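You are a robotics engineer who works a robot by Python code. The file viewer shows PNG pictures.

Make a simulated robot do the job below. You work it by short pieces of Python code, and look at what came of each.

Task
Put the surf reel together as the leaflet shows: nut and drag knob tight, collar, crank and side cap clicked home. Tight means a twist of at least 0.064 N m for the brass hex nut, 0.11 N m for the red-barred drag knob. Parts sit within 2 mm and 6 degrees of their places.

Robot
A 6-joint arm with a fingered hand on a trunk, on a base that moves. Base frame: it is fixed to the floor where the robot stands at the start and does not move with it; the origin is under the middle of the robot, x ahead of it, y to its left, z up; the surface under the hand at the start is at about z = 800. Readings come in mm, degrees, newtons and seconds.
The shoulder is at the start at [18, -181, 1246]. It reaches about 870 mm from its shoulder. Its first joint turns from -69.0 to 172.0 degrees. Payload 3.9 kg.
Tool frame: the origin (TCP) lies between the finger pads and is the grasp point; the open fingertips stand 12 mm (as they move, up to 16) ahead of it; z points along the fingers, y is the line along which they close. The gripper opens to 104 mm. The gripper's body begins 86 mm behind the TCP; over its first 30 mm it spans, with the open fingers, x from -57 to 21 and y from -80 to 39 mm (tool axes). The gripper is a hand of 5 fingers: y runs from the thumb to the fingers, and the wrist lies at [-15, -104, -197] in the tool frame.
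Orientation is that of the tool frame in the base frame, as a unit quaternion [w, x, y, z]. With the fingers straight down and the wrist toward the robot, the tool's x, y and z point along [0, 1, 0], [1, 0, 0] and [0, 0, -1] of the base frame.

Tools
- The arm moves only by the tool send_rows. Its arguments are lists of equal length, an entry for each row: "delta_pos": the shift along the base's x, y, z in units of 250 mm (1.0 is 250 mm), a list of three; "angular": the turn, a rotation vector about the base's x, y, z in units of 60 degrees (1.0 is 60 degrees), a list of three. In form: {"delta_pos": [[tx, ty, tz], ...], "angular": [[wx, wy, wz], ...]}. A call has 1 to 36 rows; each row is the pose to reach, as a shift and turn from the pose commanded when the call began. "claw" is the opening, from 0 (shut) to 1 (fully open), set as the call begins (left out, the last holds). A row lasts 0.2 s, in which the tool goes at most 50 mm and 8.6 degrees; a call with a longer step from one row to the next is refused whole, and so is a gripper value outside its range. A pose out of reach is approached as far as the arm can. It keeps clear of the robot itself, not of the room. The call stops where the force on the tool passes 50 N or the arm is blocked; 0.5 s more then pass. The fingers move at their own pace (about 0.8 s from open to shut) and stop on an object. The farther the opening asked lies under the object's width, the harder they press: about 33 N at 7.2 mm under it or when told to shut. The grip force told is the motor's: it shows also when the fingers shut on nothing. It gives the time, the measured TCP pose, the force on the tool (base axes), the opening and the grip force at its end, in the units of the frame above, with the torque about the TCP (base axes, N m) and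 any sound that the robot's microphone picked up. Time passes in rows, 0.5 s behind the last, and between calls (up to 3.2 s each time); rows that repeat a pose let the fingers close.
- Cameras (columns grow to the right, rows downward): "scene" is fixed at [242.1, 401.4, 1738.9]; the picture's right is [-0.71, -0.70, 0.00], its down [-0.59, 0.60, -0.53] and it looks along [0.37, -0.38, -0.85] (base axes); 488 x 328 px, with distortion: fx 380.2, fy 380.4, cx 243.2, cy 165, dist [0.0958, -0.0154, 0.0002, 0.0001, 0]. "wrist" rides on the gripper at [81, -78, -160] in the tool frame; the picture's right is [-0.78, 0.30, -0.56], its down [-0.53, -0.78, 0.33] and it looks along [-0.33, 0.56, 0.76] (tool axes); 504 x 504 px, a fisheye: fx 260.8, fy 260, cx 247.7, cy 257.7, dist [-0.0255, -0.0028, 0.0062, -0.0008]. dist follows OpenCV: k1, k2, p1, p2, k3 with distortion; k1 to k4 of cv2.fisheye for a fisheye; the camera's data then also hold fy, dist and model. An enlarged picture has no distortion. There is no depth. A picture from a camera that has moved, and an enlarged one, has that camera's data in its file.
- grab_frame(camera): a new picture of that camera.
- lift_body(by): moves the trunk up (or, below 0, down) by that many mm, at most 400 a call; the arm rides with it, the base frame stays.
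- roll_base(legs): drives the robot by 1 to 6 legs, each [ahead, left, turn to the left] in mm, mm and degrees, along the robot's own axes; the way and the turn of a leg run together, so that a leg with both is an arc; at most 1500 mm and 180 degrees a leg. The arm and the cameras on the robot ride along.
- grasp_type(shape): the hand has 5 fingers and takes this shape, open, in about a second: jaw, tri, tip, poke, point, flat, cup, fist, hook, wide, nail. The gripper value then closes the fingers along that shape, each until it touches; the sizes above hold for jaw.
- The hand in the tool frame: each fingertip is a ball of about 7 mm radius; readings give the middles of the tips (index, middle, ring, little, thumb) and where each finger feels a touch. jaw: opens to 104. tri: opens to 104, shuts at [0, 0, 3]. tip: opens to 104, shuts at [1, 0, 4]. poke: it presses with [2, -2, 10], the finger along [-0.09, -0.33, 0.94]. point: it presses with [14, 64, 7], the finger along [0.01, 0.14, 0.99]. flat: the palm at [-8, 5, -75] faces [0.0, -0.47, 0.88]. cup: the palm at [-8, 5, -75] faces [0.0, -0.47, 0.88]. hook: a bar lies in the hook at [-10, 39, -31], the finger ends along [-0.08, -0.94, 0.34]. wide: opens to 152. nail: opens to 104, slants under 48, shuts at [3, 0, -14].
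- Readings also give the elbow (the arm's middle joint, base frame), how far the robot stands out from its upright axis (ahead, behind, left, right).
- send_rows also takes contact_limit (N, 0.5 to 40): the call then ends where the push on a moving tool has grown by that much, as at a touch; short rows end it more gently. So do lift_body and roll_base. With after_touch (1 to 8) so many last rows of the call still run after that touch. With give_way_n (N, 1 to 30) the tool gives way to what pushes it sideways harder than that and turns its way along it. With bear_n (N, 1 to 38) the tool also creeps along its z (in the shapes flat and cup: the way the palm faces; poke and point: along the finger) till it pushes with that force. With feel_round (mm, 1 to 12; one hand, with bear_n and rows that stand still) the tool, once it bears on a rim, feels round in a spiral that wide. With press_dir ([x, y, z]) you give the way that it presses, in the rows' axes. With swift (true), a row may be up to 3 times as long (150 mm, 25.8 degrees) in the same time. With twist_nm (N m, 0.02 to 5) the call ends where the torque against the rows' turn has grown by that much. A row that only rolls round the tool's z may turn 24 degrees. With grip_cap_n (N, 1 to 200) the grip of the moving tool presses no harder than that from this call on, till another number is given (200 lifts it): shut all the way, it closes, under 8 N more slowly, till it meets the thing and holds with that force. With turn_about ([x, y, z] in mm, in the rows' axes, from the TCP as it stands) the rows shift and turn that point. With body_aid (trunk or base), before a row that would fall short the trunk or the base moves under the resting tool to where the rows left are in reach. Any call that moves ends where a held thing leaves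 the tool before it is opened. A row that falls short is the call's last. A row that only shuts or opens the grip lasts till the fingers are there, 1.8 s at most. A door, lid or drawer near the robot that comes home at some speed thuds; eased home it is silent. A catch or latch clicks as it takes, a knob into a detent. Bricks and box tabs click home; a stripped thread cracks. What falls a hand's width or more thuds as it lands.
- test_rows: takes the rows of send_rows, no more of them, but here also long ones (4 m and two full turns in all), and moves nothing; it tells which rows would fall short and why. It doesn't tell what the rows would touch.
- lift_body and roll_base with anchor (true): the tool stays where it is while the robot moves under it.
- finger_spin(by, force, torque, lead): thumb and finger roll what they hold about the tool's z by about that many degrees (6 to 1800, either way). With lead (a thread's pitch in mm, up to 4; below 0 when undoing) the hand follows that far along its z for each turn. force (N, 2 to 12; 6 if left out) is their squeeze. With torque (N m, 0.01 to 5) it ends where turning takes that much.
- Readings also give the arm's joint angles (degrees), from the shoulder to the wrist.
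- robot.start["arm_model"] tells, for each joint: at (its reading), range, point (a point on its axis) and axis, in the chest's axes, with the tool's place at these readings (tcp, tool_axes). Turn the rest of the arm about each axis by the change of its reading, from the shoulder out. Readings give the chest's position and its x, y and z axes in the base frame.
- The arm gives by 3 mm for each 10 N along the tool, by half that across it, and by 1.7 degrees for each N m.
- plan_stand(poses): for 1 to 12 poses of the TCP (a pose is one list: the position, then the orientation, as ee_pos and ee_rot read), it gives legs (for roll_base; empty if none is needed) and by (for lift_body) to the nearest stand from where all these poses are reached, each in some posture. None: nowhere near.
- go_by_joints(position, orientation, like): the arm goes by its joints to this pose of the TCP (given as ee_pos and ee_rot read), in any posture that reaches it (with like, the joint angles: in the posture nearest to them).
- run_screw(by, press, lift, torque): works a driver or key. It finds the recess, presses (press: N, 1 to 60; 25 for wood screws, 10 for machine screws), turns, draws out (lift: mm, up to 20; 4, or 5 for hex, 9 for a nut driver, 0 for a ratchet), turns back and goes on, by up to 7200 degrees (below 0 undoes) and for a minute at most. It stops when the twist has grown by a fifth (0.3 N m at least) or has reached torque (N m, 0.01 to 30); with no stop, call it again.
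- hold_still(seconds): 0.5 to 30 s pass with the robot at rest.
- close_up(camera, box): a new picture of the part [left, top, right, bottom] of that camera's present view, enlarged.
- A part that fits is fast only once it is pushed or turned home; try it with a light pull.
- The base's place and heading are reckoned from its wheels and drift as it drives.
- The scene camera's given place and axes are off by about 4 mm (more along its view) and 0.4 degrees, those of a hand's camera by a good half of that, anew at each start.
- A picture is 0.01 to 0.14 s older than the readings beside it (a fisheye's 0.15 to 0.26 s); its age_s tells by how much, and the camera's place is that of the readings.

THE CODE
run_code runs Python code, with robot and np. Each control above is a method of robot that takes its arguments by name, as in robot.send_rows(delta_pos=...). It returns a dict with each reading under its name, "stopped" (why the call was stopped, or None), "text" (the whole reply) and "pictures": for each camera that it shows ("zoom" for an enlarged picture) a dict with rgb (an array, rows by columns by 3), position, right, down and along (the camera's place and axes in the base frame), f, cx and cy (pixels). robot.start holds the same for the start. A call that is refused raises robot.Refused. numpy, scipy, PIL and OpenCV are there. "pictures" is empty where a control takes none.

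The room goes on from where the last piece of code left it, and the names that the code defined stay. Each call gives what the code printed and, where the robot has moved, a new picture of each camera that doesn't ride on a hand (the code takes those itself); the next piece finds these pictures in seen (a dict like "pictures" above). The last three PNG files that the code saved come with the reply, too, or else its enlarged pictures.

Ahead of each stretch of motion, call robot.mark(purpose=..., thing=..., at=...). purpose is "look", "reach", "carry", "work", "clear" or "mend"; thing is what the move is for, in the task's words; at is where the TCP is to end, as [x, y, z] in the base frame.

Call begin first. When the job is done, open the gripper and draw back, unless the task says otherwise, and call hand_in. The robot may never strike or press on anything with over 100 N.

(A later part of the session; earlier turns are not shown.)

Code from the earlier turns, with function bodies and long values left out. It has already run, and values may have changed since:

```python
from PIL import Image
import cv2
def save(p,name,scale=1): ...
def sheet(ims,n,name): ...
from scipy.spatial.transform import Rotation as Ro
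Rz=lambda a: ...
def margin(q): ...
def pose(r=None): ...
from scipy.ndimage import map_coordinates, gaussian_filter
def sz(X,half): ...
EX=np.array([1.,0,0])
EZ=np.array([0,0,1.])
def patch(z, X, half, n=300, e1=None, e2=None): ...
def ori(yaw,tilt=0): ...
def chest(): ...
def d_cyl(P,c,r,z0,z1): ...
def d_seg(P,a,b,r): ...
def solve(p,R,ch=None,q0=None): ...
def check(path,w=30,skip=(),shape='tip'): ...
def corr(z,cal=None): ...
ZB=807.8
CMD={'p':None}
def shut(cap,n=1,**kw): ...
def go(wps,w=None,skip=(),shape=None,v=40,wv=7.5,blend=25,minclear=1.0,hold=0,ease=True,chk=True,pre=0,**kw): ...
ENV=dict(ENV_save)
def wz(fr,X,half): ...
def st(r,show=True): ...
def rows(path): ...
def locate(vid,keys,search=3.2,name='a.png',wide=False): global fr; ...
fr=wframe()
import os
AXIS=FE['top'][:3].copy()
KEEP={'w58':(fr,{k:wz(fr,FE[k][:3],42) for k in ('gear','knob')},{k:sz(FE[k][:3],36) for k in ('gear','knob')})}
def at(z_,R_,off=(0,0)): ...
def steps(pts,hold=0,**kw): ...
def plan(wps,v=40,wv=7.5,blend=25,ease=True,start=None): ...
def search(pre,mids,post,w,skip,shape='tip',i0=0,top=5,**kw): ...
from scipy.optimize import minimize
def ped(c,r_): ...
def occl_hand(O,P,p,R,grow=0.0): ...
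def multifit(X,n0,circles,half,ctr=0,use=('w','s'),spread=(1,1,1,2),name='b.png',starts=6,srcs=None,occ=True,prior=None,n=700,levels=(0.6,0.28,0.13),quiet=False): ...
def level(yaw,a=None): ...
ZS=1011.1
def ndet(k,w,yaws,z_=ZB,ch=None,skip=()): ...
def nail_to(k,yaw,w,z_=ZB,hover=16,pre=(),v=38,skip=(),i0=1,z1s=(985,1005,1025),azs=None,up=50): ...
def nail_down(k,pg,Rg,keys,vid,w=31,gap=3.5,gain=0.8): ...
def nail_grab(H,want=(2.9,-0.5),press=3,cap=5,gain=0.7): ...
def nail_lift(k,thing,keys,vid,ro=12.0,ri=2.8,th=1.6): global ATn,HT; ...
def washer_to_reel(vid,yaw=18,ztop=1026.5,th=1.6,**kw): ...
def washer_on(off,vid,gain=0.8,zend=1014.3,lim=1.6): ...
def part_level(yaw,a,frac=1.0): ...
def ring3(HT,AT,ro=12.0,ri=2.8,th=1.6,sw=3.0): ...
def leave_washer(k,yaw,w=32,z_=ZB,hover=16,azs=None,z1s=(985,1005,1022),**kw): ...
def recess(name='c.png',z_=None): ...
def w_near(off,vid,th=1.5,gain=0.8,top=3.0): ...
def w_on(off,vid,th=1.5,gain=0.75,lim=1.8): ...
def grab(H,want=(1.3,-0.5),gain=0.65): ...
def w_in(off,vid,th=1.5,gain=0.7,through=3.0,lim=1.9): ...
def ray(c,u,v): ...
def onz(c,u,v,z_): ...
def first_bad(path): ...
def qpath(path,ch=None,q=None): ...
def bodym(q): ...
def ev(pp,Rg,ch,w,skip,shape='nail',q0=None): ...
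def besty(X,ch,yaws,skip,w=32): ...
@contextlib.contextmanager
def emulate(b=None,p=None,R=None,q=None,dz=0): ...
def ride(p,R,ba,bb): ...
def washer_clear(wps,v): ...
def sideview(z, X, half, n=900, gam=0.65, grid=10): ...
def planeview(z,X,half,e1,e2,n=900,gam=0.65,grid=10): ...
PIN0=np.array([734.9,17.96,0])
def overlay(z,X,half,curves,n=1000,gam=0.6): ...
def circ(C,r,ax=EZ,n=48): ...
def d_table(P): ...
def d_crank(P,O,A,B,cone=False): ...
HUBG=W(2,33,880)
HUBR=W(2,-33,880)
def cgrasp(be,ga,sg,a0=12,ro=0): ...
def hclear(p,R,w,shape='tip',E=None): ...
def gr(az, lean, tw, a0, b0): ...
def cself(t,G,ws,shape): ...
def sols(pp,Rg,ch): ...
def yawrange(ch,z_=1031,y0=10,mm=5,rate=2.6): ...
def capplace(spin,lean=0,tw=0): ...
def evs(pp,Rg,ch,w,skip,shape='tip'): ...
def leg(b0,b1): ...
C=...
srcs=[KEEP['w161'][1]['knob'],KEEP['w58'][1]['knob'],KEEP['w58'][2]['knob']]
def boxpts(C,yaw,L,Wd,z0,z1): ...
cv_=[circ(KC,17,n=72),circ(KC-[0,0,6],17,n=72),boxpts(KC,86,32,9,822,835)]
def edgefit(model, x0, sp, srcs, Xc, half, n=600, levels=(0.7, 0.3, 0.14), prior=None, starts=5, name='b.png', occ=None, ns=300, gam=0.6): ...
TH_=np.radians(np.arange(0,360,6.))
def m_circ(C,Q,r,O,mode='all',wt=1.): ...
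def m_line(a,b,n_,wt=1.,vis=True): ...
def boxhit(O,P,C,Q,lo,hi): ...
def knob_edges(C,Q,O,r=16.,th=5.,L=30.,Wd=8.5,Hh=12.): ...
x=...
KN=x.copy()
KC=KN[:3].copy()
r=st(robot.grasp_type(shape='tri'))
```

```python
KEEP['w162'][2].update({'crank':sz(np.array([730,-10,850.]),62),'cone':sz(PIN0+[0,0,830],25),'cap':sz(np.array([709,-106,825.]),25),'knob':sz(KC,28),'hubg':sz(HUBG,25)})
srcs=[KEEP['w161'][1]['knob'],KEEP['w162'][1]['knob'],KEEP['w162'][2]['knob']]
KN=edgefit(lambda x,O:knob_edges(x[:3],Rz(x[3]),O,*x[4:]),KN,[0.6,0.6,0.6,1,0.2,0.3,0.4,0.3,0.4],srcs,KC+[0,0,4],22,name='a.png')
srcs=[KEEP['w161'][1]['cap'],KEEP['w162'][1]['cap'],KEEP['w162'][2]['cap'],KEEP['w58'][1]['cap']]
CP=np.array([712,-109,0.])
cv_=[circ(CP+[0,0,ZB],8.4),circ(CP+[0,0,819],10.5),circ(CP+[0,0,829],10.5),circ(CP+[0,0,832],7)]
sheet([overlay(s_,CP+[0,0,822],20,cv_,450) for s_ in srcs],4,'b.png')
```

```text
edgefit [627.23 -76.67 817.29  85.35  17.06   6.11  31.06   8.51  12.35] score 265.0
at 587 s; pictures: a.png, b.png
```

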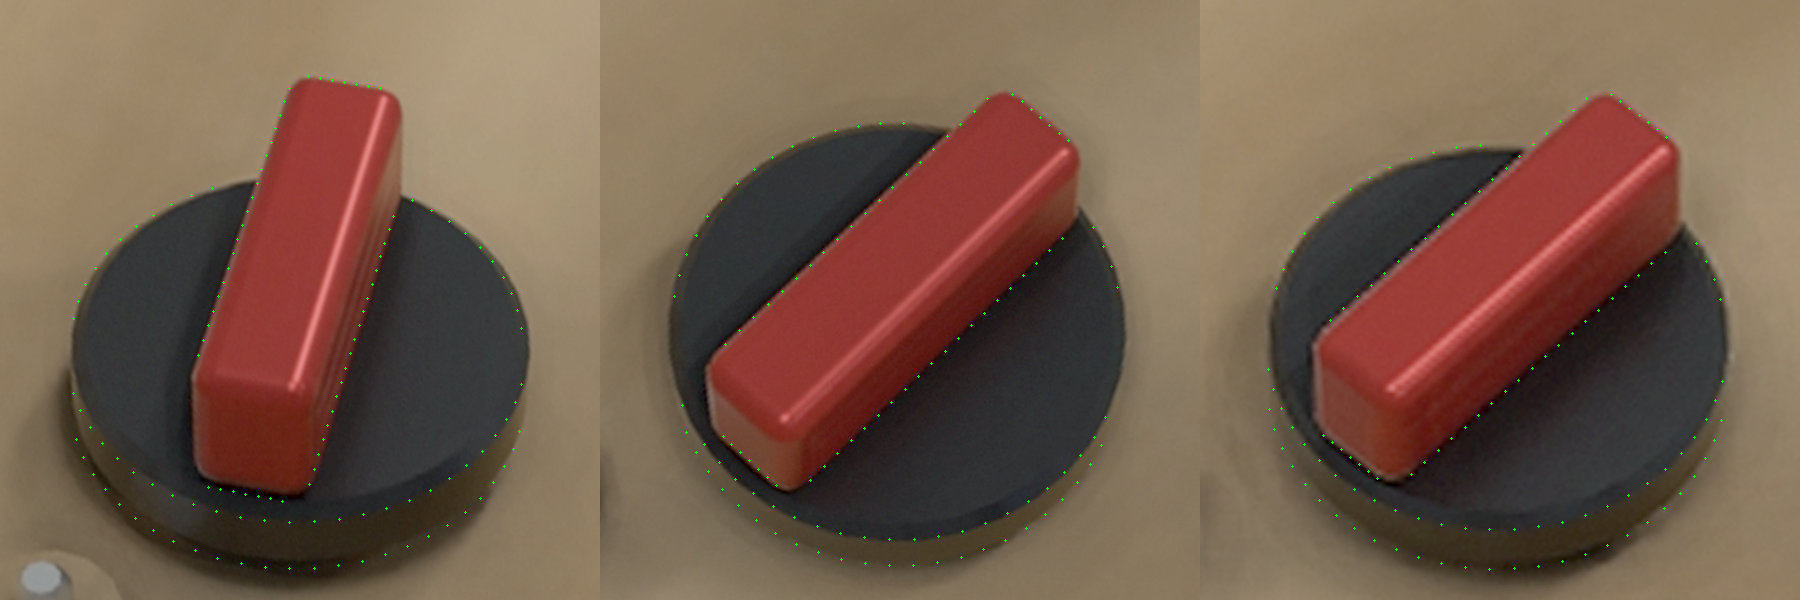

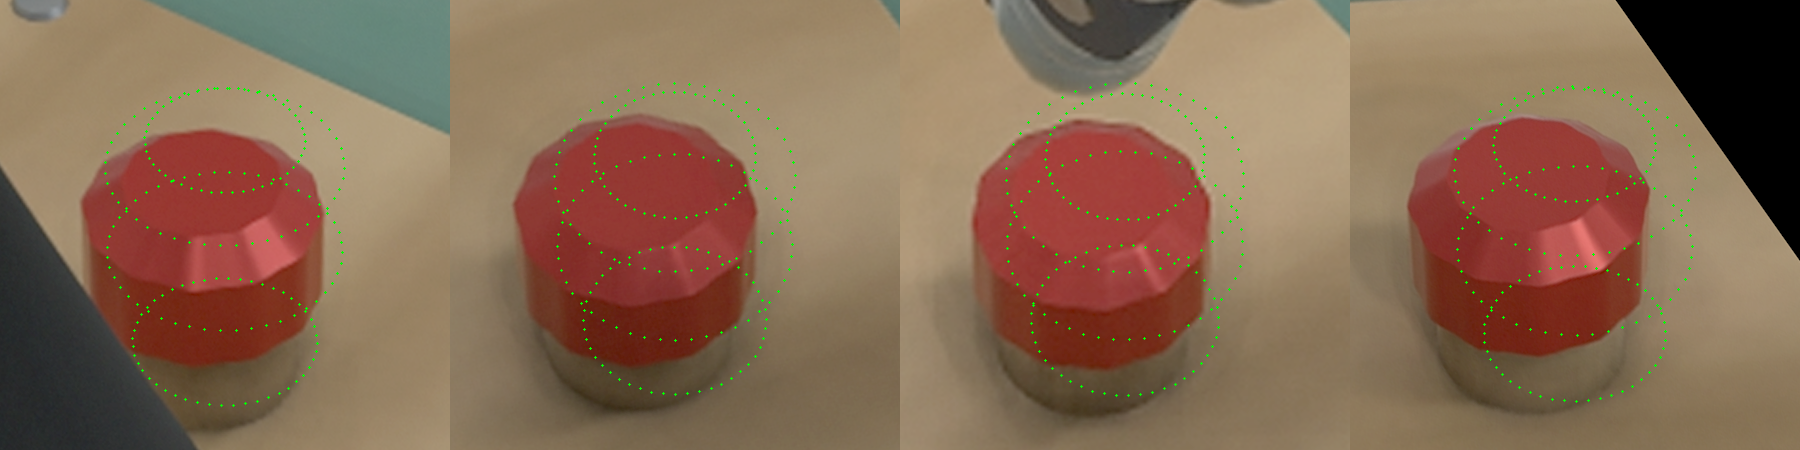

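```python
KC=np.array([627.1,-76.7,817.3]); KDIM=np.array([17.0,5.7,31.05,8.45,12.35]); KY=85.5
Rg=ori(KY-90,0); pg=np.r_[KC[:2],830.0]-Rg@np.array([0.3,-0.5,0])
r=go([(pg+[0,0,45],Rg,20),(pg+[0,0,14],Rg,6),(pg+[0,0,3.5],Rg)],w=24,v=24,shape='tri',skip=('knob','board'),hold=3); print(r['fingertips'])
p,R=locate('w163',['s4','pw','peds','s2','s1'],search=3.5); print(p-pg)
def knobfit(C,Q,use=('w','s'),sp=(0.8,0.8,0.8,2,2,2),name='b.png',shape='tri',prior=None,starts=4):
    p,R=pose(); srcs=[wz(fr,C+Q[:,2]*3,28) if k=='w' else sz(C+Q[:,2]*3,28) for k in use]
    mk=lambda x:(x[:3],Ro.from_rotvec(np.radians(x[3:6])).as_matrix()@Q)
    x=edgefit(lambda x,O:knob_edges(*mk(x),O,*KDIM),np.r_[C,0,0,0],sp,srcs,C+Q[:,2]*3,24,name=name,occ=lambda O,P:occl_hand(O,P,p,R),prior=prior,starts=starts)
    C,Q=mk(x); print('knob',C.round(2),'OFF',(C-AXIS).round(2),'tilt',np.degrees(Q[:2,2]).round(1),'bar yaw',np.degrees(np.arctan2(Q[1,0],Q[0,0])).round(1),'in hand',(R.T@(C-p)).round(2)); return C,Q
C,Q=knobfit(KC,Rz(KY),sp=(0.8,0.8,0.8,0.2,0.2,1))
```

```text
rows 9 clear [(15.2, 'ped2', 'fing0', 5), (23.0, 'ped_white', 'thumb', 5), (29.3, 'ped_gear', 'thumb', 5), (32.7, 'cap', 'fing1', 5)] jmargin 50.8 ikerr 0.1 dq 5
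t 589.9 p [624.9 -79.3 833.9] z [0.0, 0.003, -1.0] yaw -4.4 F [0.1, -0.4, 0.3] T [0.02, 0.02, -0.02] w 21.7 gf 0.0  
   > mean force: [0.0, 0.3, 0.16]
   > joints allow a turn about the tool's z of: [90.0, -80.0]
   > stops so far: 1
   err [-2.67 -2.26  0.4 ] [ 0.16 -0.01  0.13]
[[8.7, 19.1, 4.9], [-9.0, 18.1, 3.9], [-25.1, -7.3, -55.8], [-35.9, -7.5, -60.4], [0.1, -20.3, 3.1]]
s4(-2.3,-1.8 r2.45 q1.0) pw(-2.1,-1.6 r5.47 q0.7) s1(-2.8,1.6 r1.94 q0.2 REJ)
read [624.9 -79.3 833.9] cam [623.76 -78.91 834.09] cmd [627.04 -78.13 833.04] TRUE [625.95 -77.85 833.18] +- [0.1  0.4  0.63] rot mrad [ 0.29 -0.43 -0.32] maxres 0.08
[-1.62 -0.81  3.18]
edgefit [627.63 -77.13 816.24   0.1    0.16  -0.17] score 81.4
knob [627.63 -77.13 816.24] OFF [ 128.57 -198.79 -203.21] tilt [ 0.2 -0.1] bar yaw 85.3 in hand [ 0.81  1.67 16.93]
at 590 s; pictures: scene, a.png, b.png
```

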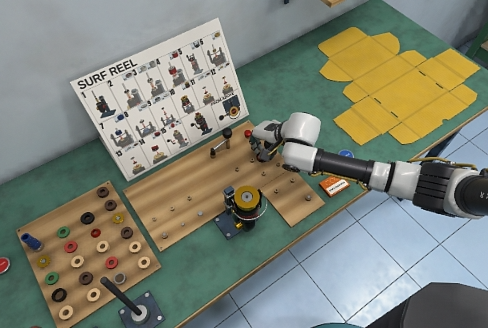

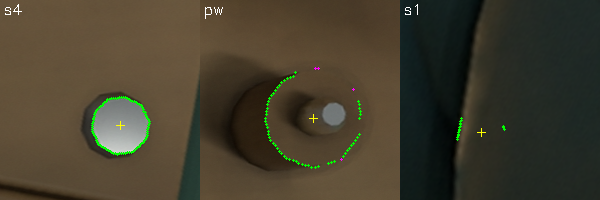

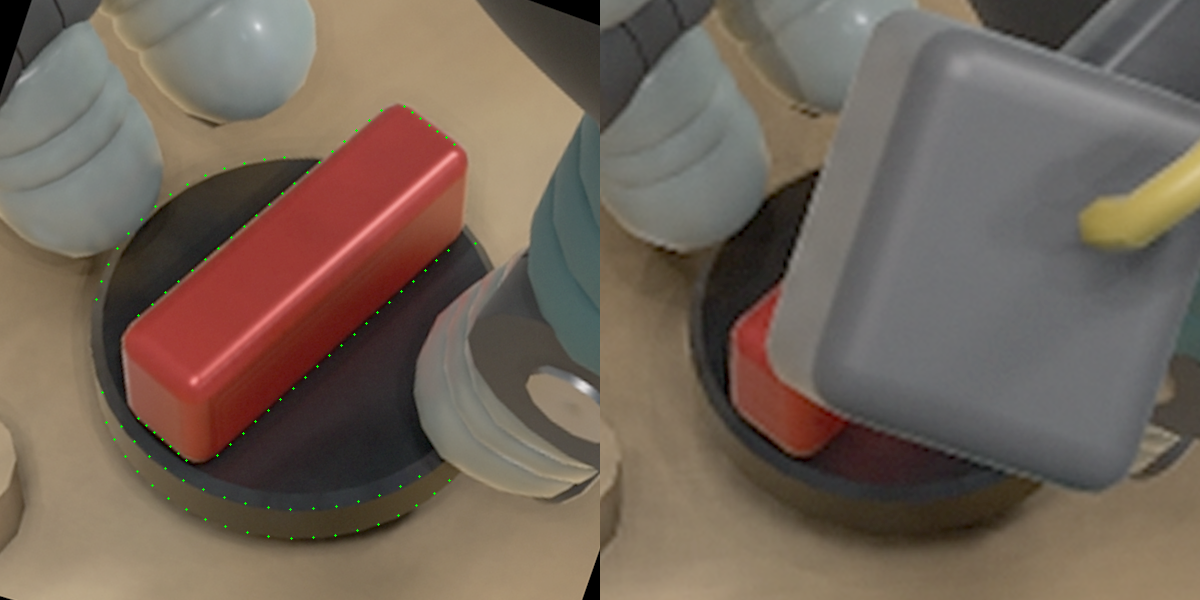

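```python
p,R=pose(); d=R@np.array([0.3,1.7,0]); d[2]=0
r=steps([d*0.6+[0,0,-0.7],d+[0,0,-1.5]],claw=15/104)
r=steps([[0,0,0]]*3,bear_n=2.5,press_dir=[0,0,-1]); print(r['fingertips'])
r=shut(18,n=4,bear_n=2.5,press_dir=[0,0,-1]); print(r['fingertips'],r['touch'])
p,R=locate('w164',['s4','pw'],search=3.5)
C,Q=knobfit(KC,Rz(KY),use=('w',),sp=(0.8,0.8,0.3,0.5,0.5,1.5))
```

```text
t 590.8 p [626.7 -78.8 832.5] z [0.0, 0.003, -1.0] yaw -4.4 F [-1.3, 0.4, 1.4] T [-0.04, 0.01, 0.0] w 16.4 gf 13.3  
   > touch: [[8.1, 6.5, 2.5], [-8.6, 7.2, 3.1], -, -, [0.3, -3.6, 2.7]]
   > joints allow a turn about the tool's z of: [90.0, -70.0]
   > stops so far: 1
t 591.9 p [627.  -79.5 831.8] z [0.0, 0.003, -1.0] yaw -4.4 F [0.4, -0.8, -0.3] T [0.02, 0.02, 0.01] w 12.6 gf 0.1  
   > mean force: [0.23, -0.64, 1.62]
   > joints allow a turn about the tool's z of: [90.0, -70.0]
   > stops so far: 1
[[7.7, 11.9, 4.6], [-8.9, 13.4, 3.8], [-24.3, -6.0, -60.9], [-36.3, -6.7, -64.9], [0.2, -12.0, 2.7]]
t 593.9 p [627.2 -79.3 831.5] z [0.002, 0.004, -1.0] yaw -4.4 F [-0.6, -0.1, 2.8] T [-0.01, -0.03, 0.02] w 4.5 gf 17.9  
   > mean force: [-1.04, 0.07, 3.02]
   > touch: [[9.4, 4.5, 4.2], [-9.0, 3.5, 4.0], -, -, [0.1, -5.2, 3.0]]
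   > joints allow a turn about the tool's z of: [90.0, -70.0]
   > stops so far: 1
tips [9.7, 9.3, 4.0] [-0.5, -9.2, 2.6]
[[9.7, 9.3, 4.0], [-9.4, 8.6, 3.9], [-24.0, -6.0, -65.4], [-37.0, -6.8, -71.1], [-0.5, -9.2, 2.6]] [[9.4, 4.5, 4.2], [-9.0, 3.5, 4.0], None, None, [0.1, -5.2, 3.0]]
s4(-1.7,-1.0 r2.46 q1.0) pw(-1.4,-0.8 r5.47 q0.7)
read [627.2 -79.3 831.5] cam [626.3  -78.02 832.33] cmd [627.2 -79.3 831.5] TRUE [627.86 -77.88 831.13] +- [0.1  0.4  0.62] rot mrad [ 0.23 -0.41 -0.14] maxres 0.07
edgefit [628.1  -76.48 817.15   0.36   0.1   -2.39] score 49.6
knob [628.1  -76.48 817.15] OFF [ 129.04 -198.14 -202.3 ] tilt [ 0.1 -0.4] bar yaw 83.1 in hand [ 1.39  0.1  13.98]
at 594 s; pictures: scene, a.png, b.png
```

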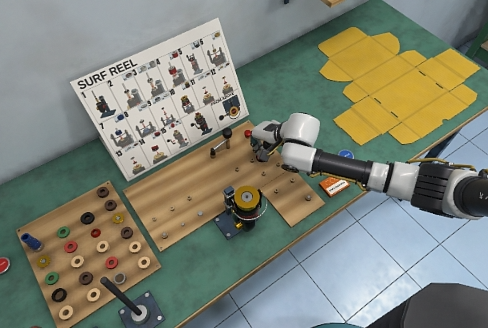

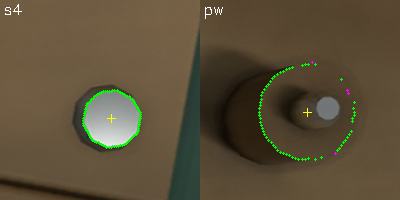

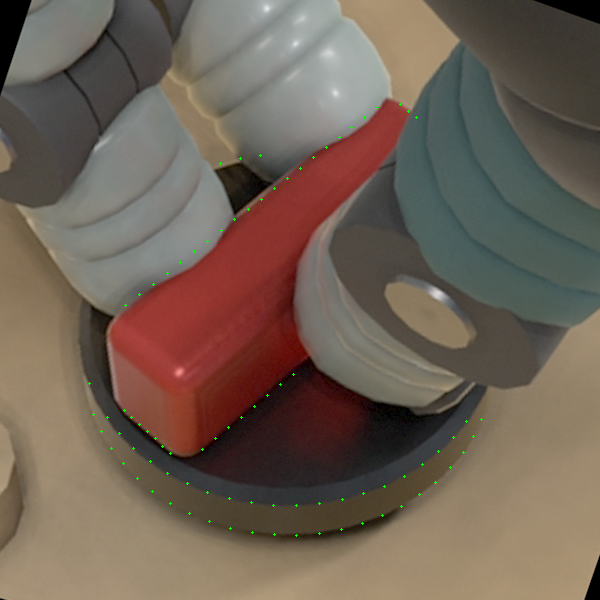

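```python
robot.mark(purpose='carry',thing='drag knob',at=[499,122,1040])
r=steps([[0,0,4],[0,0,12],[0,0,22]],hold=2); print(r['fingertips'],r['touch'])
KNOB_ENV=ENV.pop('knob')
p,R=locate('w165',['s4','pw'],search=3.5)
C,Q=knobfit(p+R@np.array([1.4,0.1,14.0]),Rz(83.5),use=('w',),sp=(0.6,0.6,0.6,1.5,1.5,1.5)); HT=R.T@(C-p); QT=R.T@Q
```

```text
t 595.0 p [626.6 -76.5 851.5] z [0.0, 0.003, -1.0] yaw -4.4 F [-0.3, -0.3, 0.1] T [-0.01, 0.0, -0.01] w 4.4 gf 17.9  
   > mean force: [-0.18, 0.38, 0.54]
   > touch: [[8.3, 5.1, 4.6], [-9.3, 4.2, 4.0], -, -, [0.4, -4.1, 3.3]]
   > joints allow a turn about the tool's z of: [100.0, -80.0]
   > stops so far: 1
[[9.7, 9.3, 4.0], [-9.4, 8.6, 3.9], [-24.0, -6.0, -65.4], [-36.9, -4.6, -70.1], [-0.5, -9.2, 2.6]] [[8.3, 5.1, 4.6], [-9.3, 4.2, 4.0], None, None, [0.4, -4.1, 3.3]]
s4(-2.1,-0.1 r2.45 q1.0) pw(-1.8,0.1 r5.46 q0.7)
read [626.6 -76.5 851.5] cam [626.32 -77.36 853.58] cmd [627.2 -79.3 853.5] TRUE [628.25 -77.79 852.7 ] +- [0.12 0.39 0.68] rot mrad [-0.04 -0.35  0.3 ] maxres 0.08
edgefit [628.43 -76.24 838.63   0.64   2.74  -0.82] score 62.5
knob [628.43 -76.24 838.63] OFF [ 129.36 -197.89 -180.83] tilt [ 2.7 -0.7] bar yaw 82.7 in hand [ 1.53  0.04 14.08]
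at 595 s; pictures: scene, a.png, b.png
```

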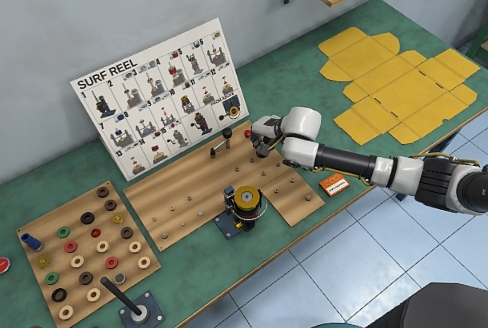

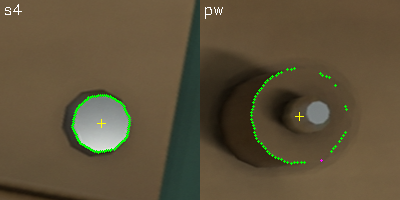

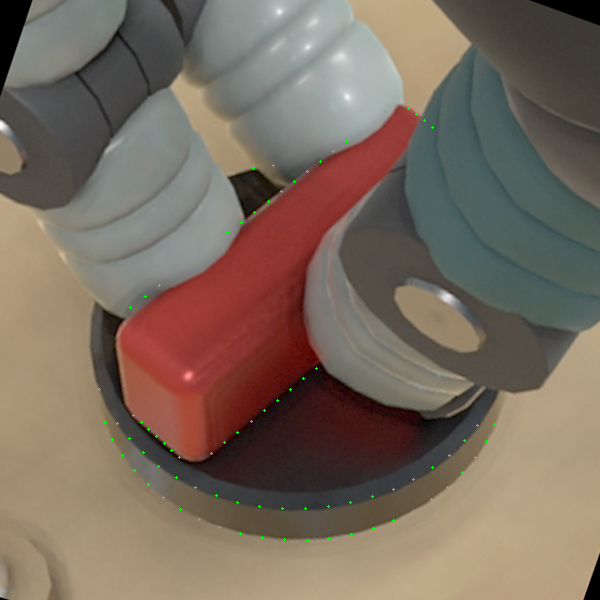

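```python
ch=chest(); print(yawrange(ch,1047,y0=20),yawrange(ch,1034,y0=20),yawrange(ch,1034,y0=20,rate=4))
for yw in (115,105,90,60,30,0,-30,-45):
    q,e=solve(np.r_[AXIS[:2],1036],ori(yw,0),ch,q0=np.array([10,40,100,40,-70,0.])); print(yw,q.round(0),round(margin(q).min()),round(bodym(q)))
def held_clear(wps,v,pts):
    o=[]
    for p_,R_ in plan(wps,v=v)[1:]:
        P=pts@R_.T+p_; o+=[(round(float(f(P).min()),1),k) for k,f in ENV.items()]
    return sorted(o)[:2]
KP=np.vstack([circ(HT+[0,0,5.7],17,n=16),circ(HT+[0,0,9.6],11.6,n=16),circ(HT+[0,0,9.6],5,n=8),HT+[0,0,9.6]])
p,R=pose(); YW=105; Rr=ori(YW,0); ph=at(1033.0,Rr); mids=[]
for a in ((600,-20),(610,20),(620,60),(580,-30)):
  for z1 in (980,1020):
    for y1 in (20,45,70):
      for b in ((560,90),(550,70),(565,115)):
        mids.append([(np.r_[a,z1],ori(y1,0),35),(np.r_[b,ph[2]+4],ori(YW-12,0),20)])
pre=[(p+[0,0,45],R,25)]
m=search(pre,mids,[(ph,Rr)],8,(),'tri',i0=1,top=3,v=36); wps=pre+m+[(ph,Rr)]; path=plan(wps,v=36); check(path,8,(),'tri'); print(held_clear(wps,36,KP),[round(bodym(q_)) for q_ in qpath(path)]); print(robot.test_rows(**rows(path))['text'][:80])
```

```text
[-30, 110] [-30, 115] [-30, 115]
115 [  24.   34.  103.   77. -110.  -58.] 5 43
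105 [  21.   37.  107.   75. -102.  -49.] 13 46
90 [ 15.  39. 113.  70. -93. -35.] 22 49
60 [  7.  36. 123.  49. -86.  -6.] 21 44
30 [  8.  19. 126.  17. -96.  11.] 18 28
0 [  12.    1.  121.  -17. -100.   22.] 15 11
-30 [  17.   -7.  111.  -40. -103.   43.] 12 2
-45 [  20.   -9.  105.  -47. -108.   55.] 7 1
228 {'n': 19, 'dq': 7, 'tot': 138, 'err': np.float64(0.2), 'mm': np.float64(11.7), 'cl': (17.6, 'shaft', 'thumb', 18)} [([620, 60, 1020], 45), ([560.0, 90.0, 1051.0], 93)]
229 {'n': 19, 'dq': 8, 'tot': 137, 'err': np.float64(0.2), 'mm': np.float64(11.7), 'cl': (17.6, 'shaft', 'thumb', 18)} [([620, 60, 980], 45), ([560.0, 90.0, 1051.0], 93)]
229 {'n': 19, 'dq': 7, 'tot': 139, 'err': np.float64(0.2), 'mm': np.float64(11.7), 'cl': (17.6, 'shaft', 'thumb', 18)} [([620, 60, 1020], 45), ([565.0, 115.0, 1051.0], 93)]
rows 19 clear [(17.6, 'shaft', 'thumb', 18), (24.5, 'spool_on', 'thumb', 18), (31.6, 'ped2', 'fing0', 0), (39.2, 'board', 'thumb', 0)] jmargin 11.7 ikerr 0.2 dq 7
[(3.9, 'shaft'), (4.4, 'shaft')] [39, 41, 43, 45, 47, 50, 51, 50, 49, 50, 51, 52, 52, 51, 51, 49, 48, 47, 47]
every row is in reach
fingertips at the last pose, as now bent (base frame): [[4
at 595 s; pictures: scene
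```

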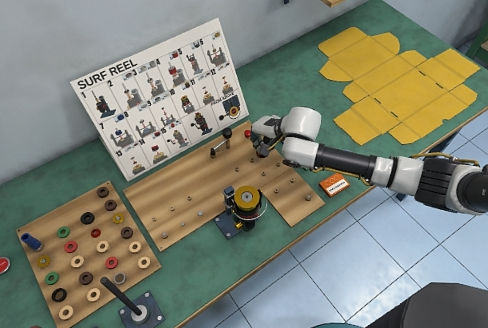

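```python
r=go(wps,hold=6,shape='tri',v=36); assert not r['stopped']; print(r['touch'])
p,R=locate('w166',['s2','s3','pr','pedb','peds','s1','s4','pw'],search=4)
C,Q=knobfit(p+R@HT,R@QT,sp=(0.8,0.8,0.6,1.5,1.5,1.5))
```

```text
rows 25 clear [(17.1, 'shaft', 'thumb', 18), (24.5, 'spool_on', 'thumb', 18), (31.3, 'ped2', 'fing0', 0), (39.2, 'board', 'thumb', 0)] jmargin 11.7 ikerr 0.2 dq 7
t 600.1 p [ 499.6  121.3 1048. ] z [0.002, 0.002, -1.0] yaw 105.1 F [0.7, -0.5, -0.6] T [0.0, 0.0, 0.0] w 4.1 gf 17.9  
   > mean force: [-0.43, -0.13, -0.16]
   > touch: [[8.3, 5.0, 3.8], [-8.9, 3.4, 2.8], -, -, [0.0, -3.5, 2.7]]
   > joints allow a turn about the tool's z of: [160.0, -10.0]
   > stops so far: 1
   err [-0.96 -0.72  0.92] [ 0.13 -0.1   0.06]
[[8.3, 5.0, 3.8], [-8.9, 3.4, 2.8], None, None, [0.0, -3.5, 2.7]]
s2(0.5,0.6 r2.41 q0.9) s3(-0.2,0.4 r2.88 q1.0) pr(-3.0,3.8 r7.87 q0.1 REJ) pedb(-4.0,-3.1 r4.53 q0.0 REJ) peds(-0.3,0.2 r5.63 q0.7) s4(-1.0,0.2 r2.41 q1.0) pw(-0.8,0.4 r5.43 q0.7)
read [ 499.6  121.3 1048. ] cam [ 498.96  121.44 1047.06] cmd [ 499.51  120.51 1047.88] TRUE [ 499.83  121.3  1047.04] +- [0.32 0.43 0.28] rot mrad [-0.87  1.39  1.14] maxres 0.25
edgefit [ 497.94  120.22 1034.56   -0.41    2.05    0.58] score 79.6
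knob [ 497.94  120.22 1034.56] OFF [-1.13 -1.44 15.1 ] tilt [1.5 3.2] bar yaw -167.1 in hand [ 2.12 -0.56 12.47]
at 600 s; pictures: scene, a.png, b.png
```

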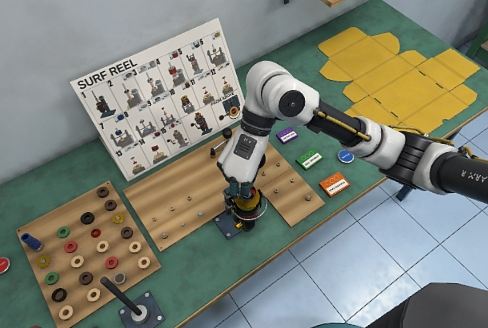

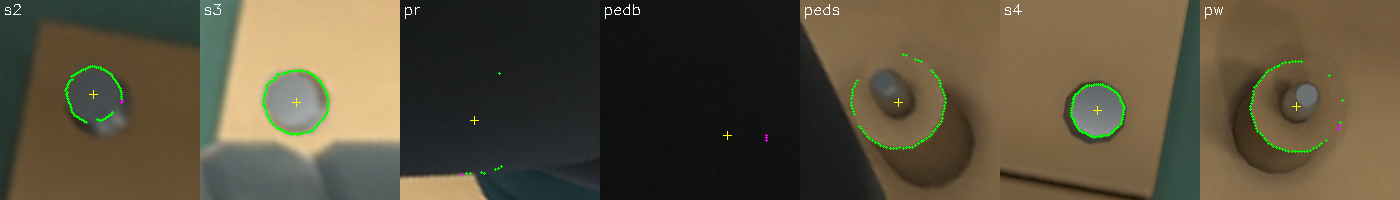

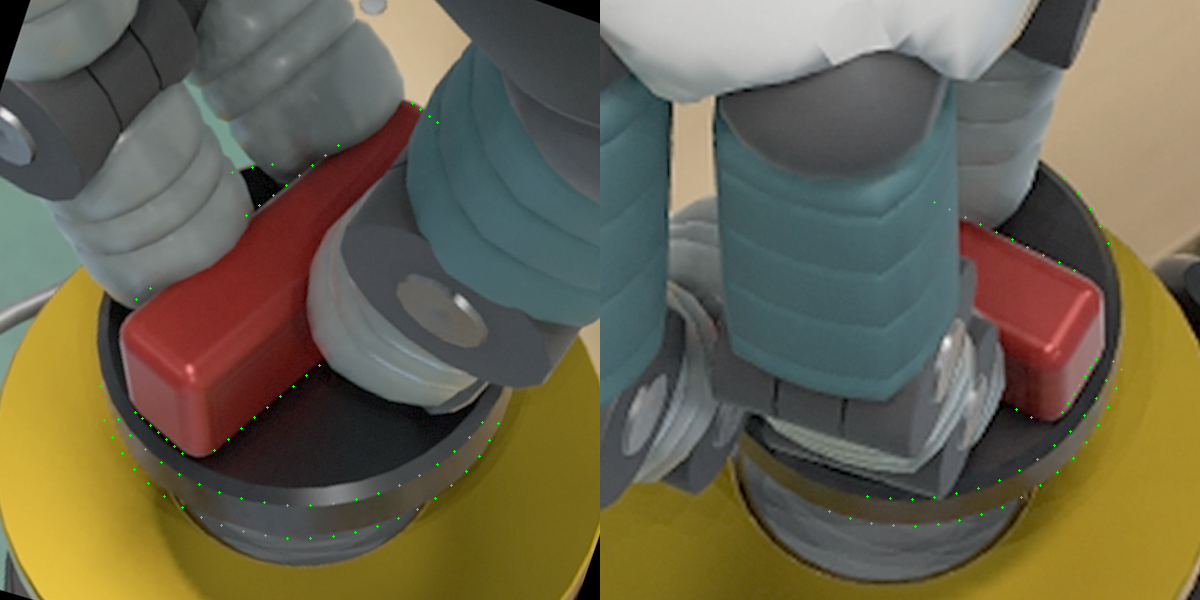

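```python
HT=R.T@(C-p); QT=R.T@Q; HB=HT-QT[:,2]*9.55
nt=np.array([-0.025,0.048,0]); nt[2]=-np.sqrt(1-nt@nt); print(QT[:,2],nt)
Rl=level(105,nt); p,R=pose(); cur=p+R@HB; tgt=np.r_[AXIS[:2]+0.15*(cur-AXIS)[:2],AXIS[2]+2.6]
r=go([(tgt-Rl@HB,Rl)],v=1.5,wv=1.0,ease=False,hold=5,shape='tri',contact_limit=3,minclear=0)
LM=['s2','s3','peds','s4','pw']
p,R=locate('w167',LM,search=3)
C,Q=knobfit(p+R@HT,R@QT,sp=(0.7,0.7,0.6,1.5,1.5,1.5)); print('bottom',C-Q[:,2]*9.55-AXIS)
```

```text
[-0.04  0.05 -1.  ] [-0.03  0.05 -1.  ]
rows 9 clear [(13.8, 'shaft', 'thumb', 3), (21.1, 'spool_on', 'thumb', 3), (42.5, 'rotor_on', 'thumb', 3), (86.2, 'stack', 'thumb', 3)] jmargin 12.6 ikerr 0.1 dq 2
t 602.1 p [ 499.6  122.1 1044.3] z [0.009, 0.052, -0.999] yaw 105.0 F [-0.1, -0.9, -0.2] T [0.03, 0.03, -0.02] w 4.1 gf 17.5  
   > mean force: [-0.17, 0.25, 0.19]
   > touch: [[8.5, 4.7, 4.2], [-9.4, 4.1, 3.2], -, -, [0.4, -3.9, 3.0]]
   > joints allow a turn about the tool's z of: [160.0, -20.0]
   > stops so far: 1
   err [-1.17  0.27  0.16] [-0.07  0.14 -0.05]
s2(1.3,0.8 r2.98 q0.8 REJ) s3(0.7,0.9 r2.96 q0.5) peds(1.0,0.6 r5.64 q0.8) s4(0.2,-0.3 r2.43 q1.0) pw(0.5,0.0 r5.44 q0.7)
read [ 499.6  122.1 1044.3] cam [ 499.62  122.31 1045.03] cmd [ 500.44  121.05 1044.98] TRUE [ 499.54  122.09 1044.03] +- [0.34 0.42 0.27] rot mrad [0.01 0.31 0.57] maxres 0.26
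edgefit [ 497.87  121.63 1031.6     0.29   -0.54   -0.14] score 83.2
knob [ 497.87  121.63 1031.6 ] OFF [-1.2  -0.03 12.14] tilt [ 0.6 -0.1] bar yaw -167.2 in hand [ 1.99 -0.62 12.38]
bottom [-1.3  -0.01  2.59]
at 602 s; pictures: scene, a.png, b.png
```

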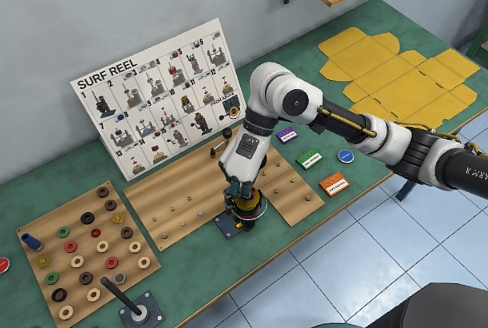

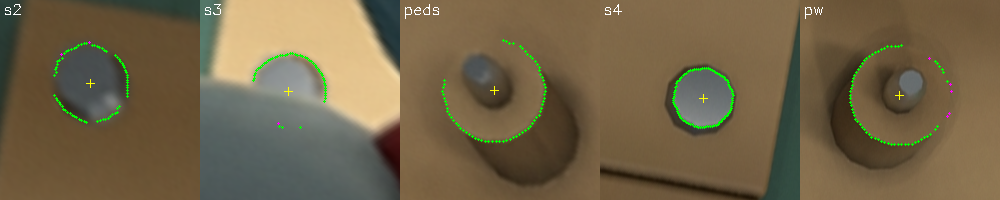

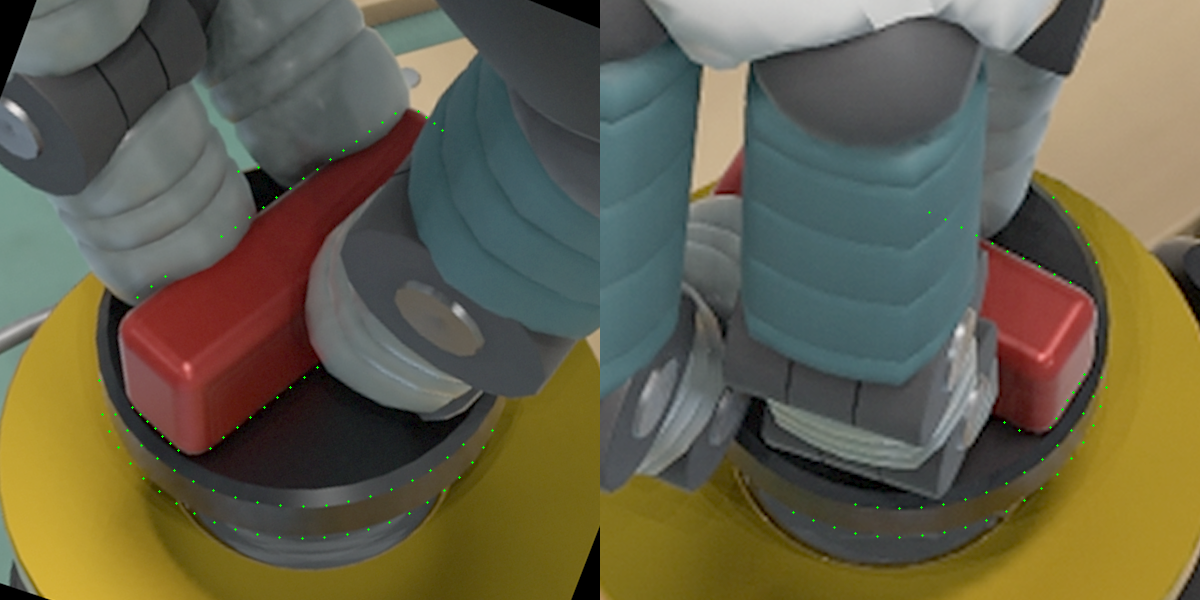

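```python
HT=R.T@(C-p); QT=R.T@Q
d=np.array([1.0,0,0])
r=steps([d*0.6+[0,0,-0.3],d+[0,0,-0.9]]+[d+[0,0,-z_] for z_ in (1.6,2.3,3.0,3.8,4.8,6,7.3,8.6,10,11.5,13)],hold=1,contact_limit=3)
p,R=locate('w168',['s3','peds','s4','pw'],search=3)
C,Q=knobfit(p+R@HT,R@QT,sp=(0.7,0.7,0.6,1.5,1.5,1.5)); print('bottom',C-Q[:,2]*9.55-AXIS)
```

```text
t 603.7 p [ 502.6  121.3 1042.4] z [0.009, 0.052, -0.999] yaw 105.0 F [-0.5, -0.1, 1.1] T [-0.03, -0.01, 0.01] w 4.1 gf 17.5 STOP: stopped in row 5: the force on the tool changed by as much as was asked; the commanded pose now lies on the row's line, as far along as the tool got
   > touch: [[8.3, 4.6, 4.0], [-9.0, 3.6, 3.0], -, -, [-1.4, -4.0, 3.0]]
   > joints allow a turn about the tool's z of: [160.0, -20.0]
   > stops so far: 1
   > stopped in row 5: the force on the tool changed by as much as was asked; the commanded pose now lies on the row's line, as far along as the tool got
s3(-0.7,0.8 r2.47 q0.4 REJ) peds(-1.2,0.9 r5.61 q0.7) s4(-1.4,0.9 r2.42 q1.0) pw(-1.2,1.1 r5.43 q0.7)
read [ 502.6  121.3 1042.4] cam [ 500.6   122.2  1042.84] cmd [ 502.6  121.3 1042.4] TRUE [ 501.73  121.26 1042.8 ] +- [0.36 0.43 0.34] rot mrad [-0.28 -0.38  0.26] maxres 0.19
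edgefit [ 500.39  120.7  1030.44   -0.4     0.06    0.63] score 87.6
knob [ 500.39  120.7  1030.44] OFF [ 1.33 -0.96 10.98] tilt [0.7 0.3] bar yaw -166.6 in hand [ 1.69 -0.79 12.3 ]
bottom [ 1.21 -1.01  1.43]
at 604 s; pictures: scene, a.png, b.png
```

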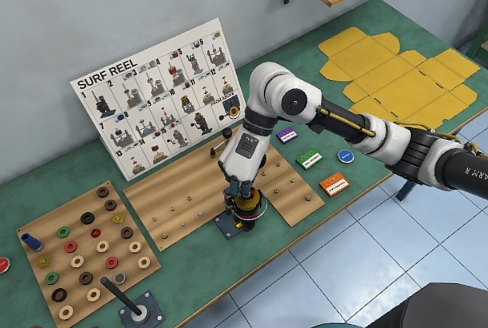

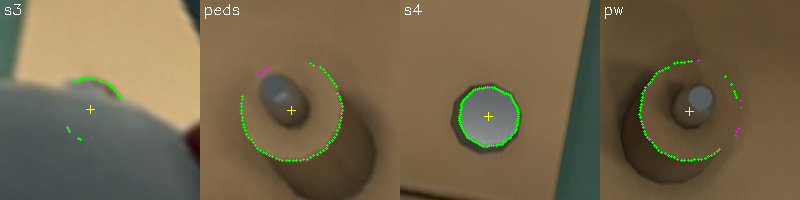

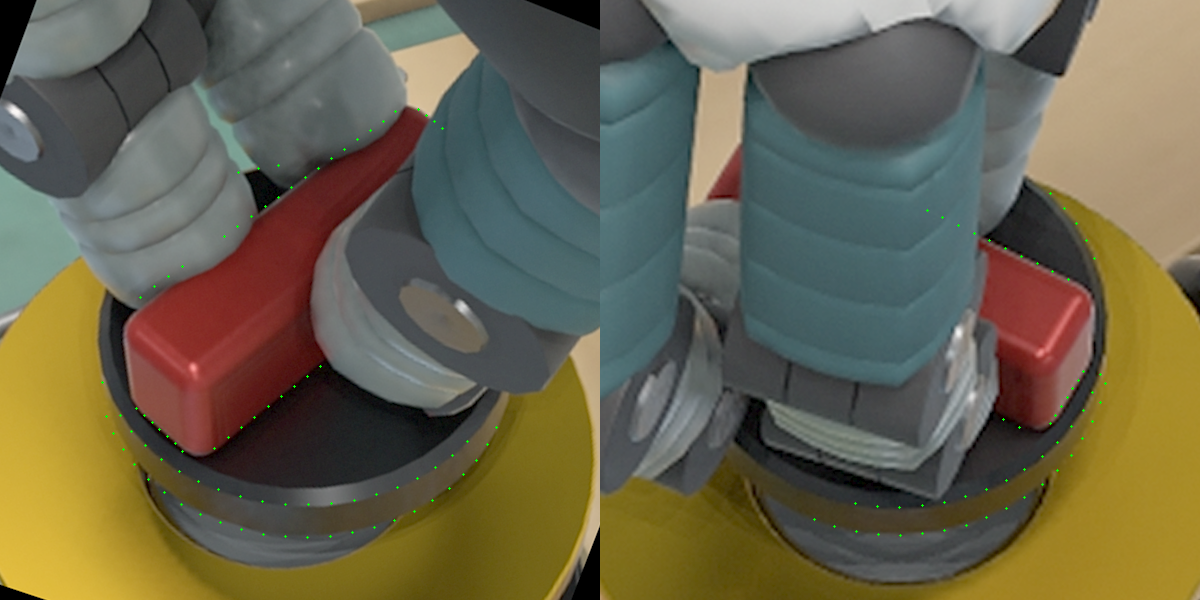

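```python
zt_=AXIS[2]+9.55; ims=[]
for u_ in ('w','s'):
    C1,Q1=knobfit(np.r_[C[:2],zt_],Q,use=(u_,),sp=(0.9,0.9,0.05,0.8,0.8,1.0),name='c.png',starts=6); ims.append(np.array(Image.open('c.png')))
    # spool rim as seen by the same camera
    s_=wz(fr,np.r_[AXIS[:2],ZS],36) if u_=='w' else sz(np.r_[AXIS[:2],ZS],36)
    x=edgefit(lambda x,O:[m_circ(np.r_[x[:2],ZS],np.eye(3),x[2],O,'all'),m_circ(np.r_[x[:2],ZS],np.eye(3),x[3],O,'near')],np.r_[AXIS[:2],27.3,12.9],[0.5,0.5,0.2,0.3],[s_],np.r_[AXIS[:2],ZS],32,name='c.png',occ=lambda O,P:occl_hand(O,P,p,R)|boxhit(O,P,C1,Q1,(-16,-16,-6),(16,16,0))); print(u_,'spool off',x[:2]-AXIS[:2]); ims.append(np.array(Image.open('c.png')))
sheet(ims,2,'b.png'); os.remove('c.png')
```

```text
edgefit [ 500.95  121.54 1029.01    0.58   -0.38   -0.29] score 51.9
knob [ 500.95  121.54 1029.01] OFF [ 1.88 -0.11  9.56] tilt [ 0.3 -0.2] bar yaw -166.9 in hand [ 0.96 -0.2  13.77]
edgefit [499.16 122.49  27.25  12.8 ] score 66.6
w spool off [0.1  0.83]
edgefit [ 500.79  120.13 1029.      0.37   -0.22    0.24] score 39.3
knob [ 500.79  120.13 1029.  ] OFF [ 1.73 -1.52  9.55] tilt [ 0.4 -0. ] bar yaw -166.3 in hand [ 1.48 -1.51 13.71]
edgefit [498.95 122.23  27.49  12.71] score 61.4
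s spool off [-0.12  0.57]
at 604 s; pictures: b.png
```

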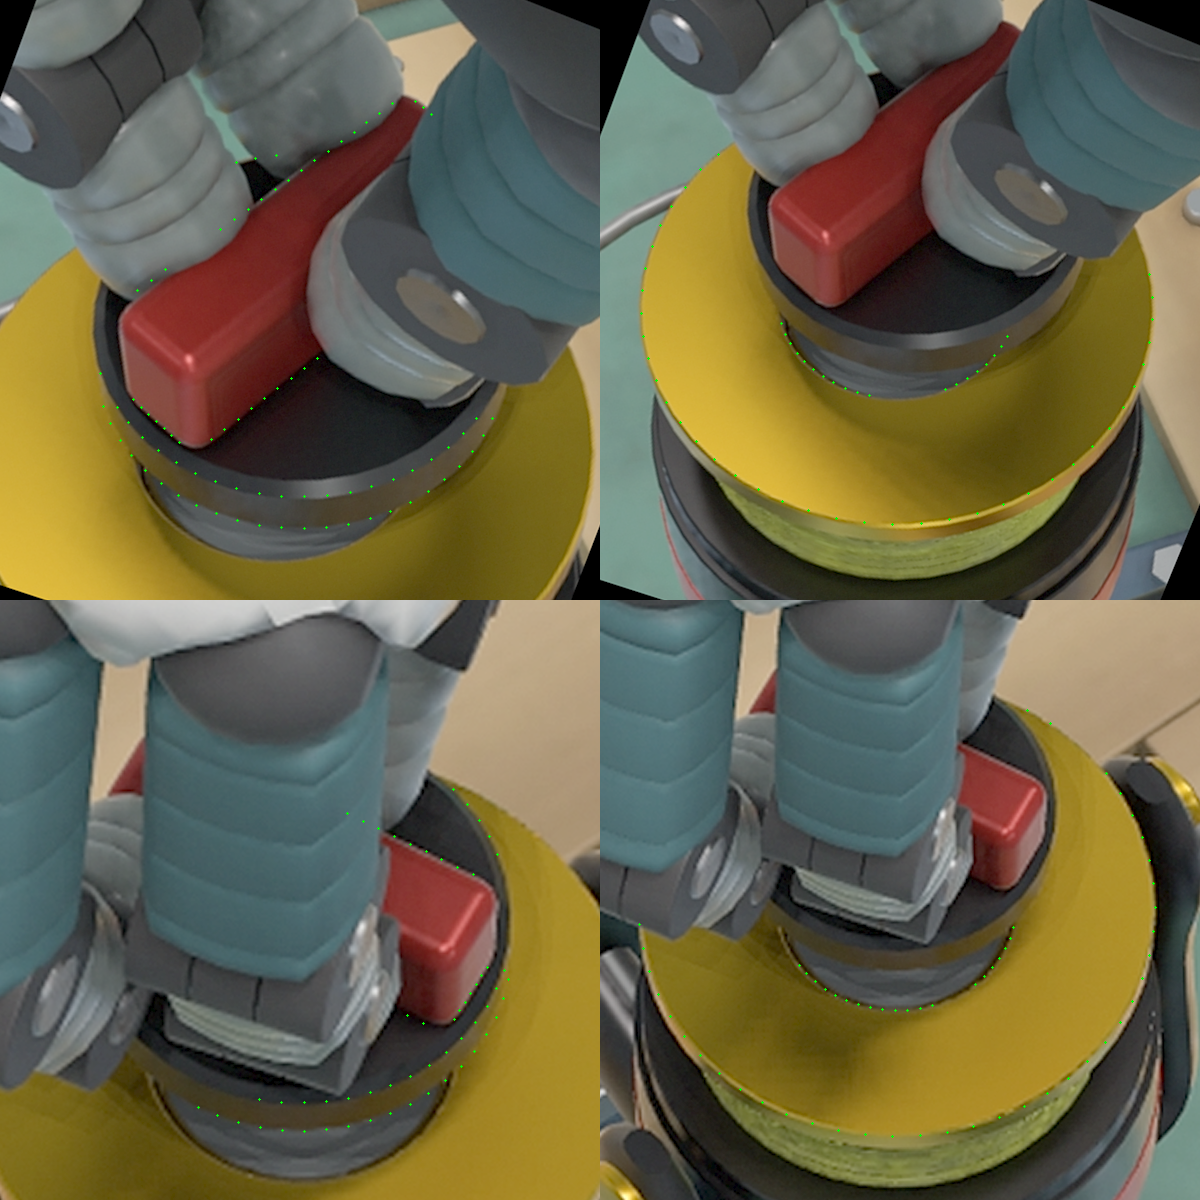

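```python
d=np.array([-1.3,0.6,0])
r=steps([d*0.5+[0,0,0.4],d+[0,0,0.4]],hold=4)
HT=np.array([1.2,-0.7,13.75])
def kn2(vid,LM=('s3','peds','s4','pw')):
    p,R=locate(vid,list(LM),search=3); C=p+R@HT; o=[]; ims=[]
    for u_ in ('w','s'):
        C1,Q1=knobfit(C,R@QT,use=(u_,),sp=(0.8,0.8,0.05,0.8,0.8,1.0),name='c.png',starts=4); ims.append(np.array(Image.open('c.png'))); o.append(C1-Q1[:,2]*9.55-AXIS)
    sheet(ims,2,'b.png'); os.remove('c.png'); print('bottom',np.round(o,2),np.mean(o,0)); return np.mean(o,0)
off=kn2('w169')
```

```text
t 604.9 p [ 499.2  122.3 1042.6] z [0.009, 0.052, -0.999] yaw 105.0 F [0.7, -0.2, -0.7] T [-0.02, 0.05, 0.01] w 4.1 gf 18.0  
   > mean force: [0.26, 0.04, 0.12]
   > touch: [[7.7, 5.1, 4.0], [-9.1, 4.2, 3.3], -, -, [-0.7, -3.4, 3.5]]
   > joints allow a turn about the tool's z of: [160.0, -20.0]
   > stops so far: 1
s3(-1.9,0.1 r2.91 q0.6) peds(-2.2,0.2 r5.59 q0.7) s4(-2.2,1.2 r2.41 q1.0) pw(-2.0,1.4 r5.42 q0.7)
read [ 499.2  122.3 1042.6] cam [ 498.64  123.08 1042.42] cmd [ 501.3  121.9 1042.8] TRUE [ 499.81  122.16 1043.33] +- [0.38 0.43 0.28] rot mrad [-0.37 -1.54  0.9 ] maxres 0.23
edgefit [ 499.04  122.44 1029.55    0.1    -0.95    0.36] score 49.3
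knob [ 499.04  122.44 1029.55] OFF [-0.03  0.78 10.09] tilt [-0.3 -0.2] bar yaw -166.9 in hand [ 0.94 -0.21 13.77]
edgefit [ 498.75  121.09 1029.54    0.06   -0.63    1.05] score 35.8
knob [ 498.75  121.09 1029.54] OFF [-0.32 -0.57 10.09] tilt [ 0.  -0.1] bar yaw -166.2 in hand [ 1.58 -1.43 13.71]
bottom [[ 0.02  0.81  0.54]
 [-0.33 -0.55  0.54]] [-0.16  0.13  0.54]
at 605 s; pictures: scene, a.png, b.png
```

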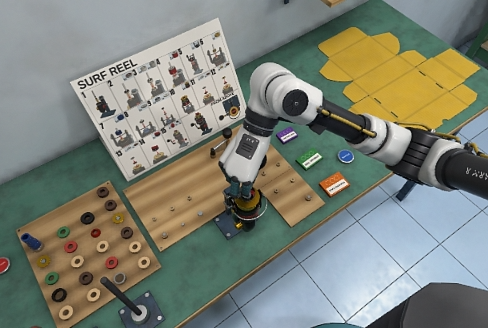

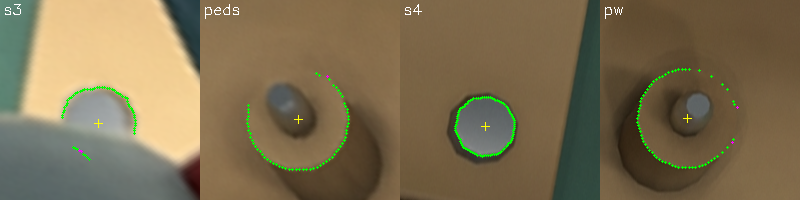

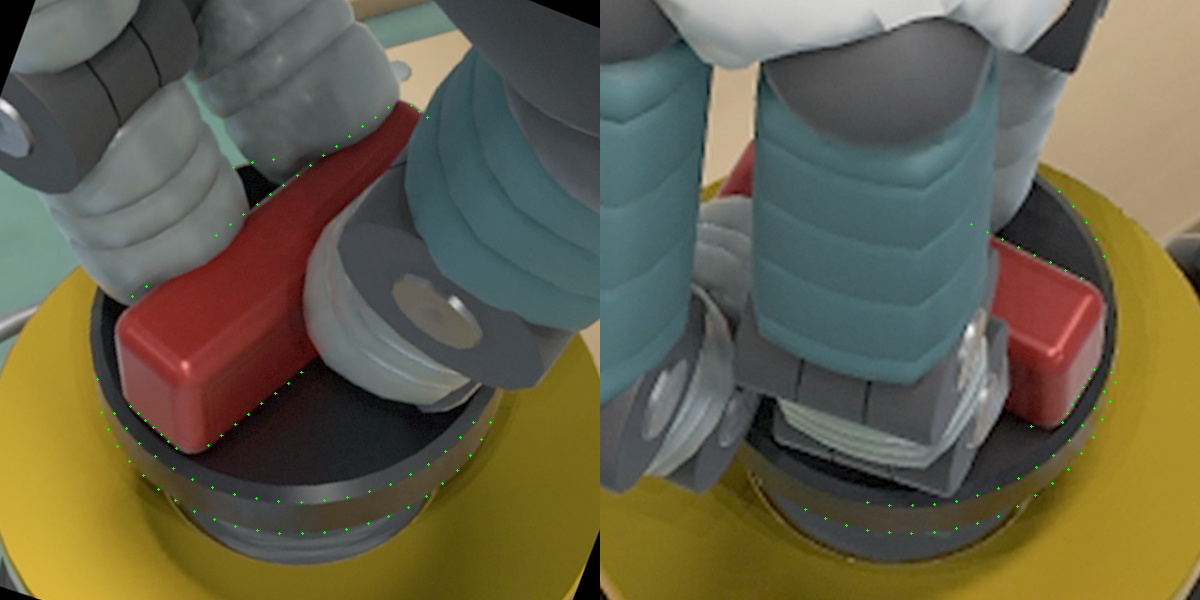

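```python
r=steps([[0,0,-z_] for z_ in (0.5,1.1,1.8,2.6,3.5,4.6,5.8,7,8.3,9.6,11)],hold=1,contact_limit=3.5)
off=kn2('w170')
```

```text
t 607.1 p [ 500.6  121.6 1036.9] z [0.009, 0.052, -0.999] yaw 105.0 F [2.9, -0.3, -0.2] T [0.0, 0.06, -0.03] w 3.4 gf 18.0 STOP: stopped in row 8: the force on the tool changed by as much as was asked; the commanded pose now lies on the row's line, as far along as the tool got
   > touch: [[8.5, 3.8, 4.1], [-6.5, 4.6, 2.9], -, -, [0.0, -4.7, 2.1]]
   > joints allow a turn about the tool's z of: [160.0, -20.0]
   > stops so far: 1
   > stopped in row 8: the force on the tool changed by as much as was asked; the commanded pose now lies on the row's line, as far along as the tool got
s3(-0.3,1.0 r2.93 q0.9) peds(-0.3,0.8 r5.62 q0.7) s4(-0.6,0.7 r2.42 q1.0) pw(-0.5,0.9 r5.42 q0.7)
read [ 500.6  121.6 1036.9] cam [ 499.87  123.23 1037.54] cmd [ 500.6  121.6 1036.9] TRUE [ 500.28  122.33 1037.29] +- [0.33 0.42 0.26] rot mrad [ 0.07 -0.32  0.56] maxres 0.2
edgefit [ 499.7   122.56 1023.5    -0.24   -0.18    0.51] score 45.2
knob [ 499.7   122.56 1023.5 ] OFF [0.63 0.9  4.04] tilt [0.5 0.2] bar yaw -166.8 in hand [ 0.76 -0.32 13.78]
edgefit [ 499.21  121.38 1023.5    -0.16   -0.31    1.45] score 38.0
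knob [ 499.21  121.38 1023.5 ] OFF [ 0.14 -0.28  4.05] tilt [0.4 0.1] bar yaw -165.8 in hand [ 1.54 -1.33 13.71]
bottom [[ 0.54  0.88 -5.5 ]
 [ 0.08 -0.29 -5.5 ]] [ 0.31  0.29 -5.5 ]
at 607 s; pictures: scene, a.png, b.png
```

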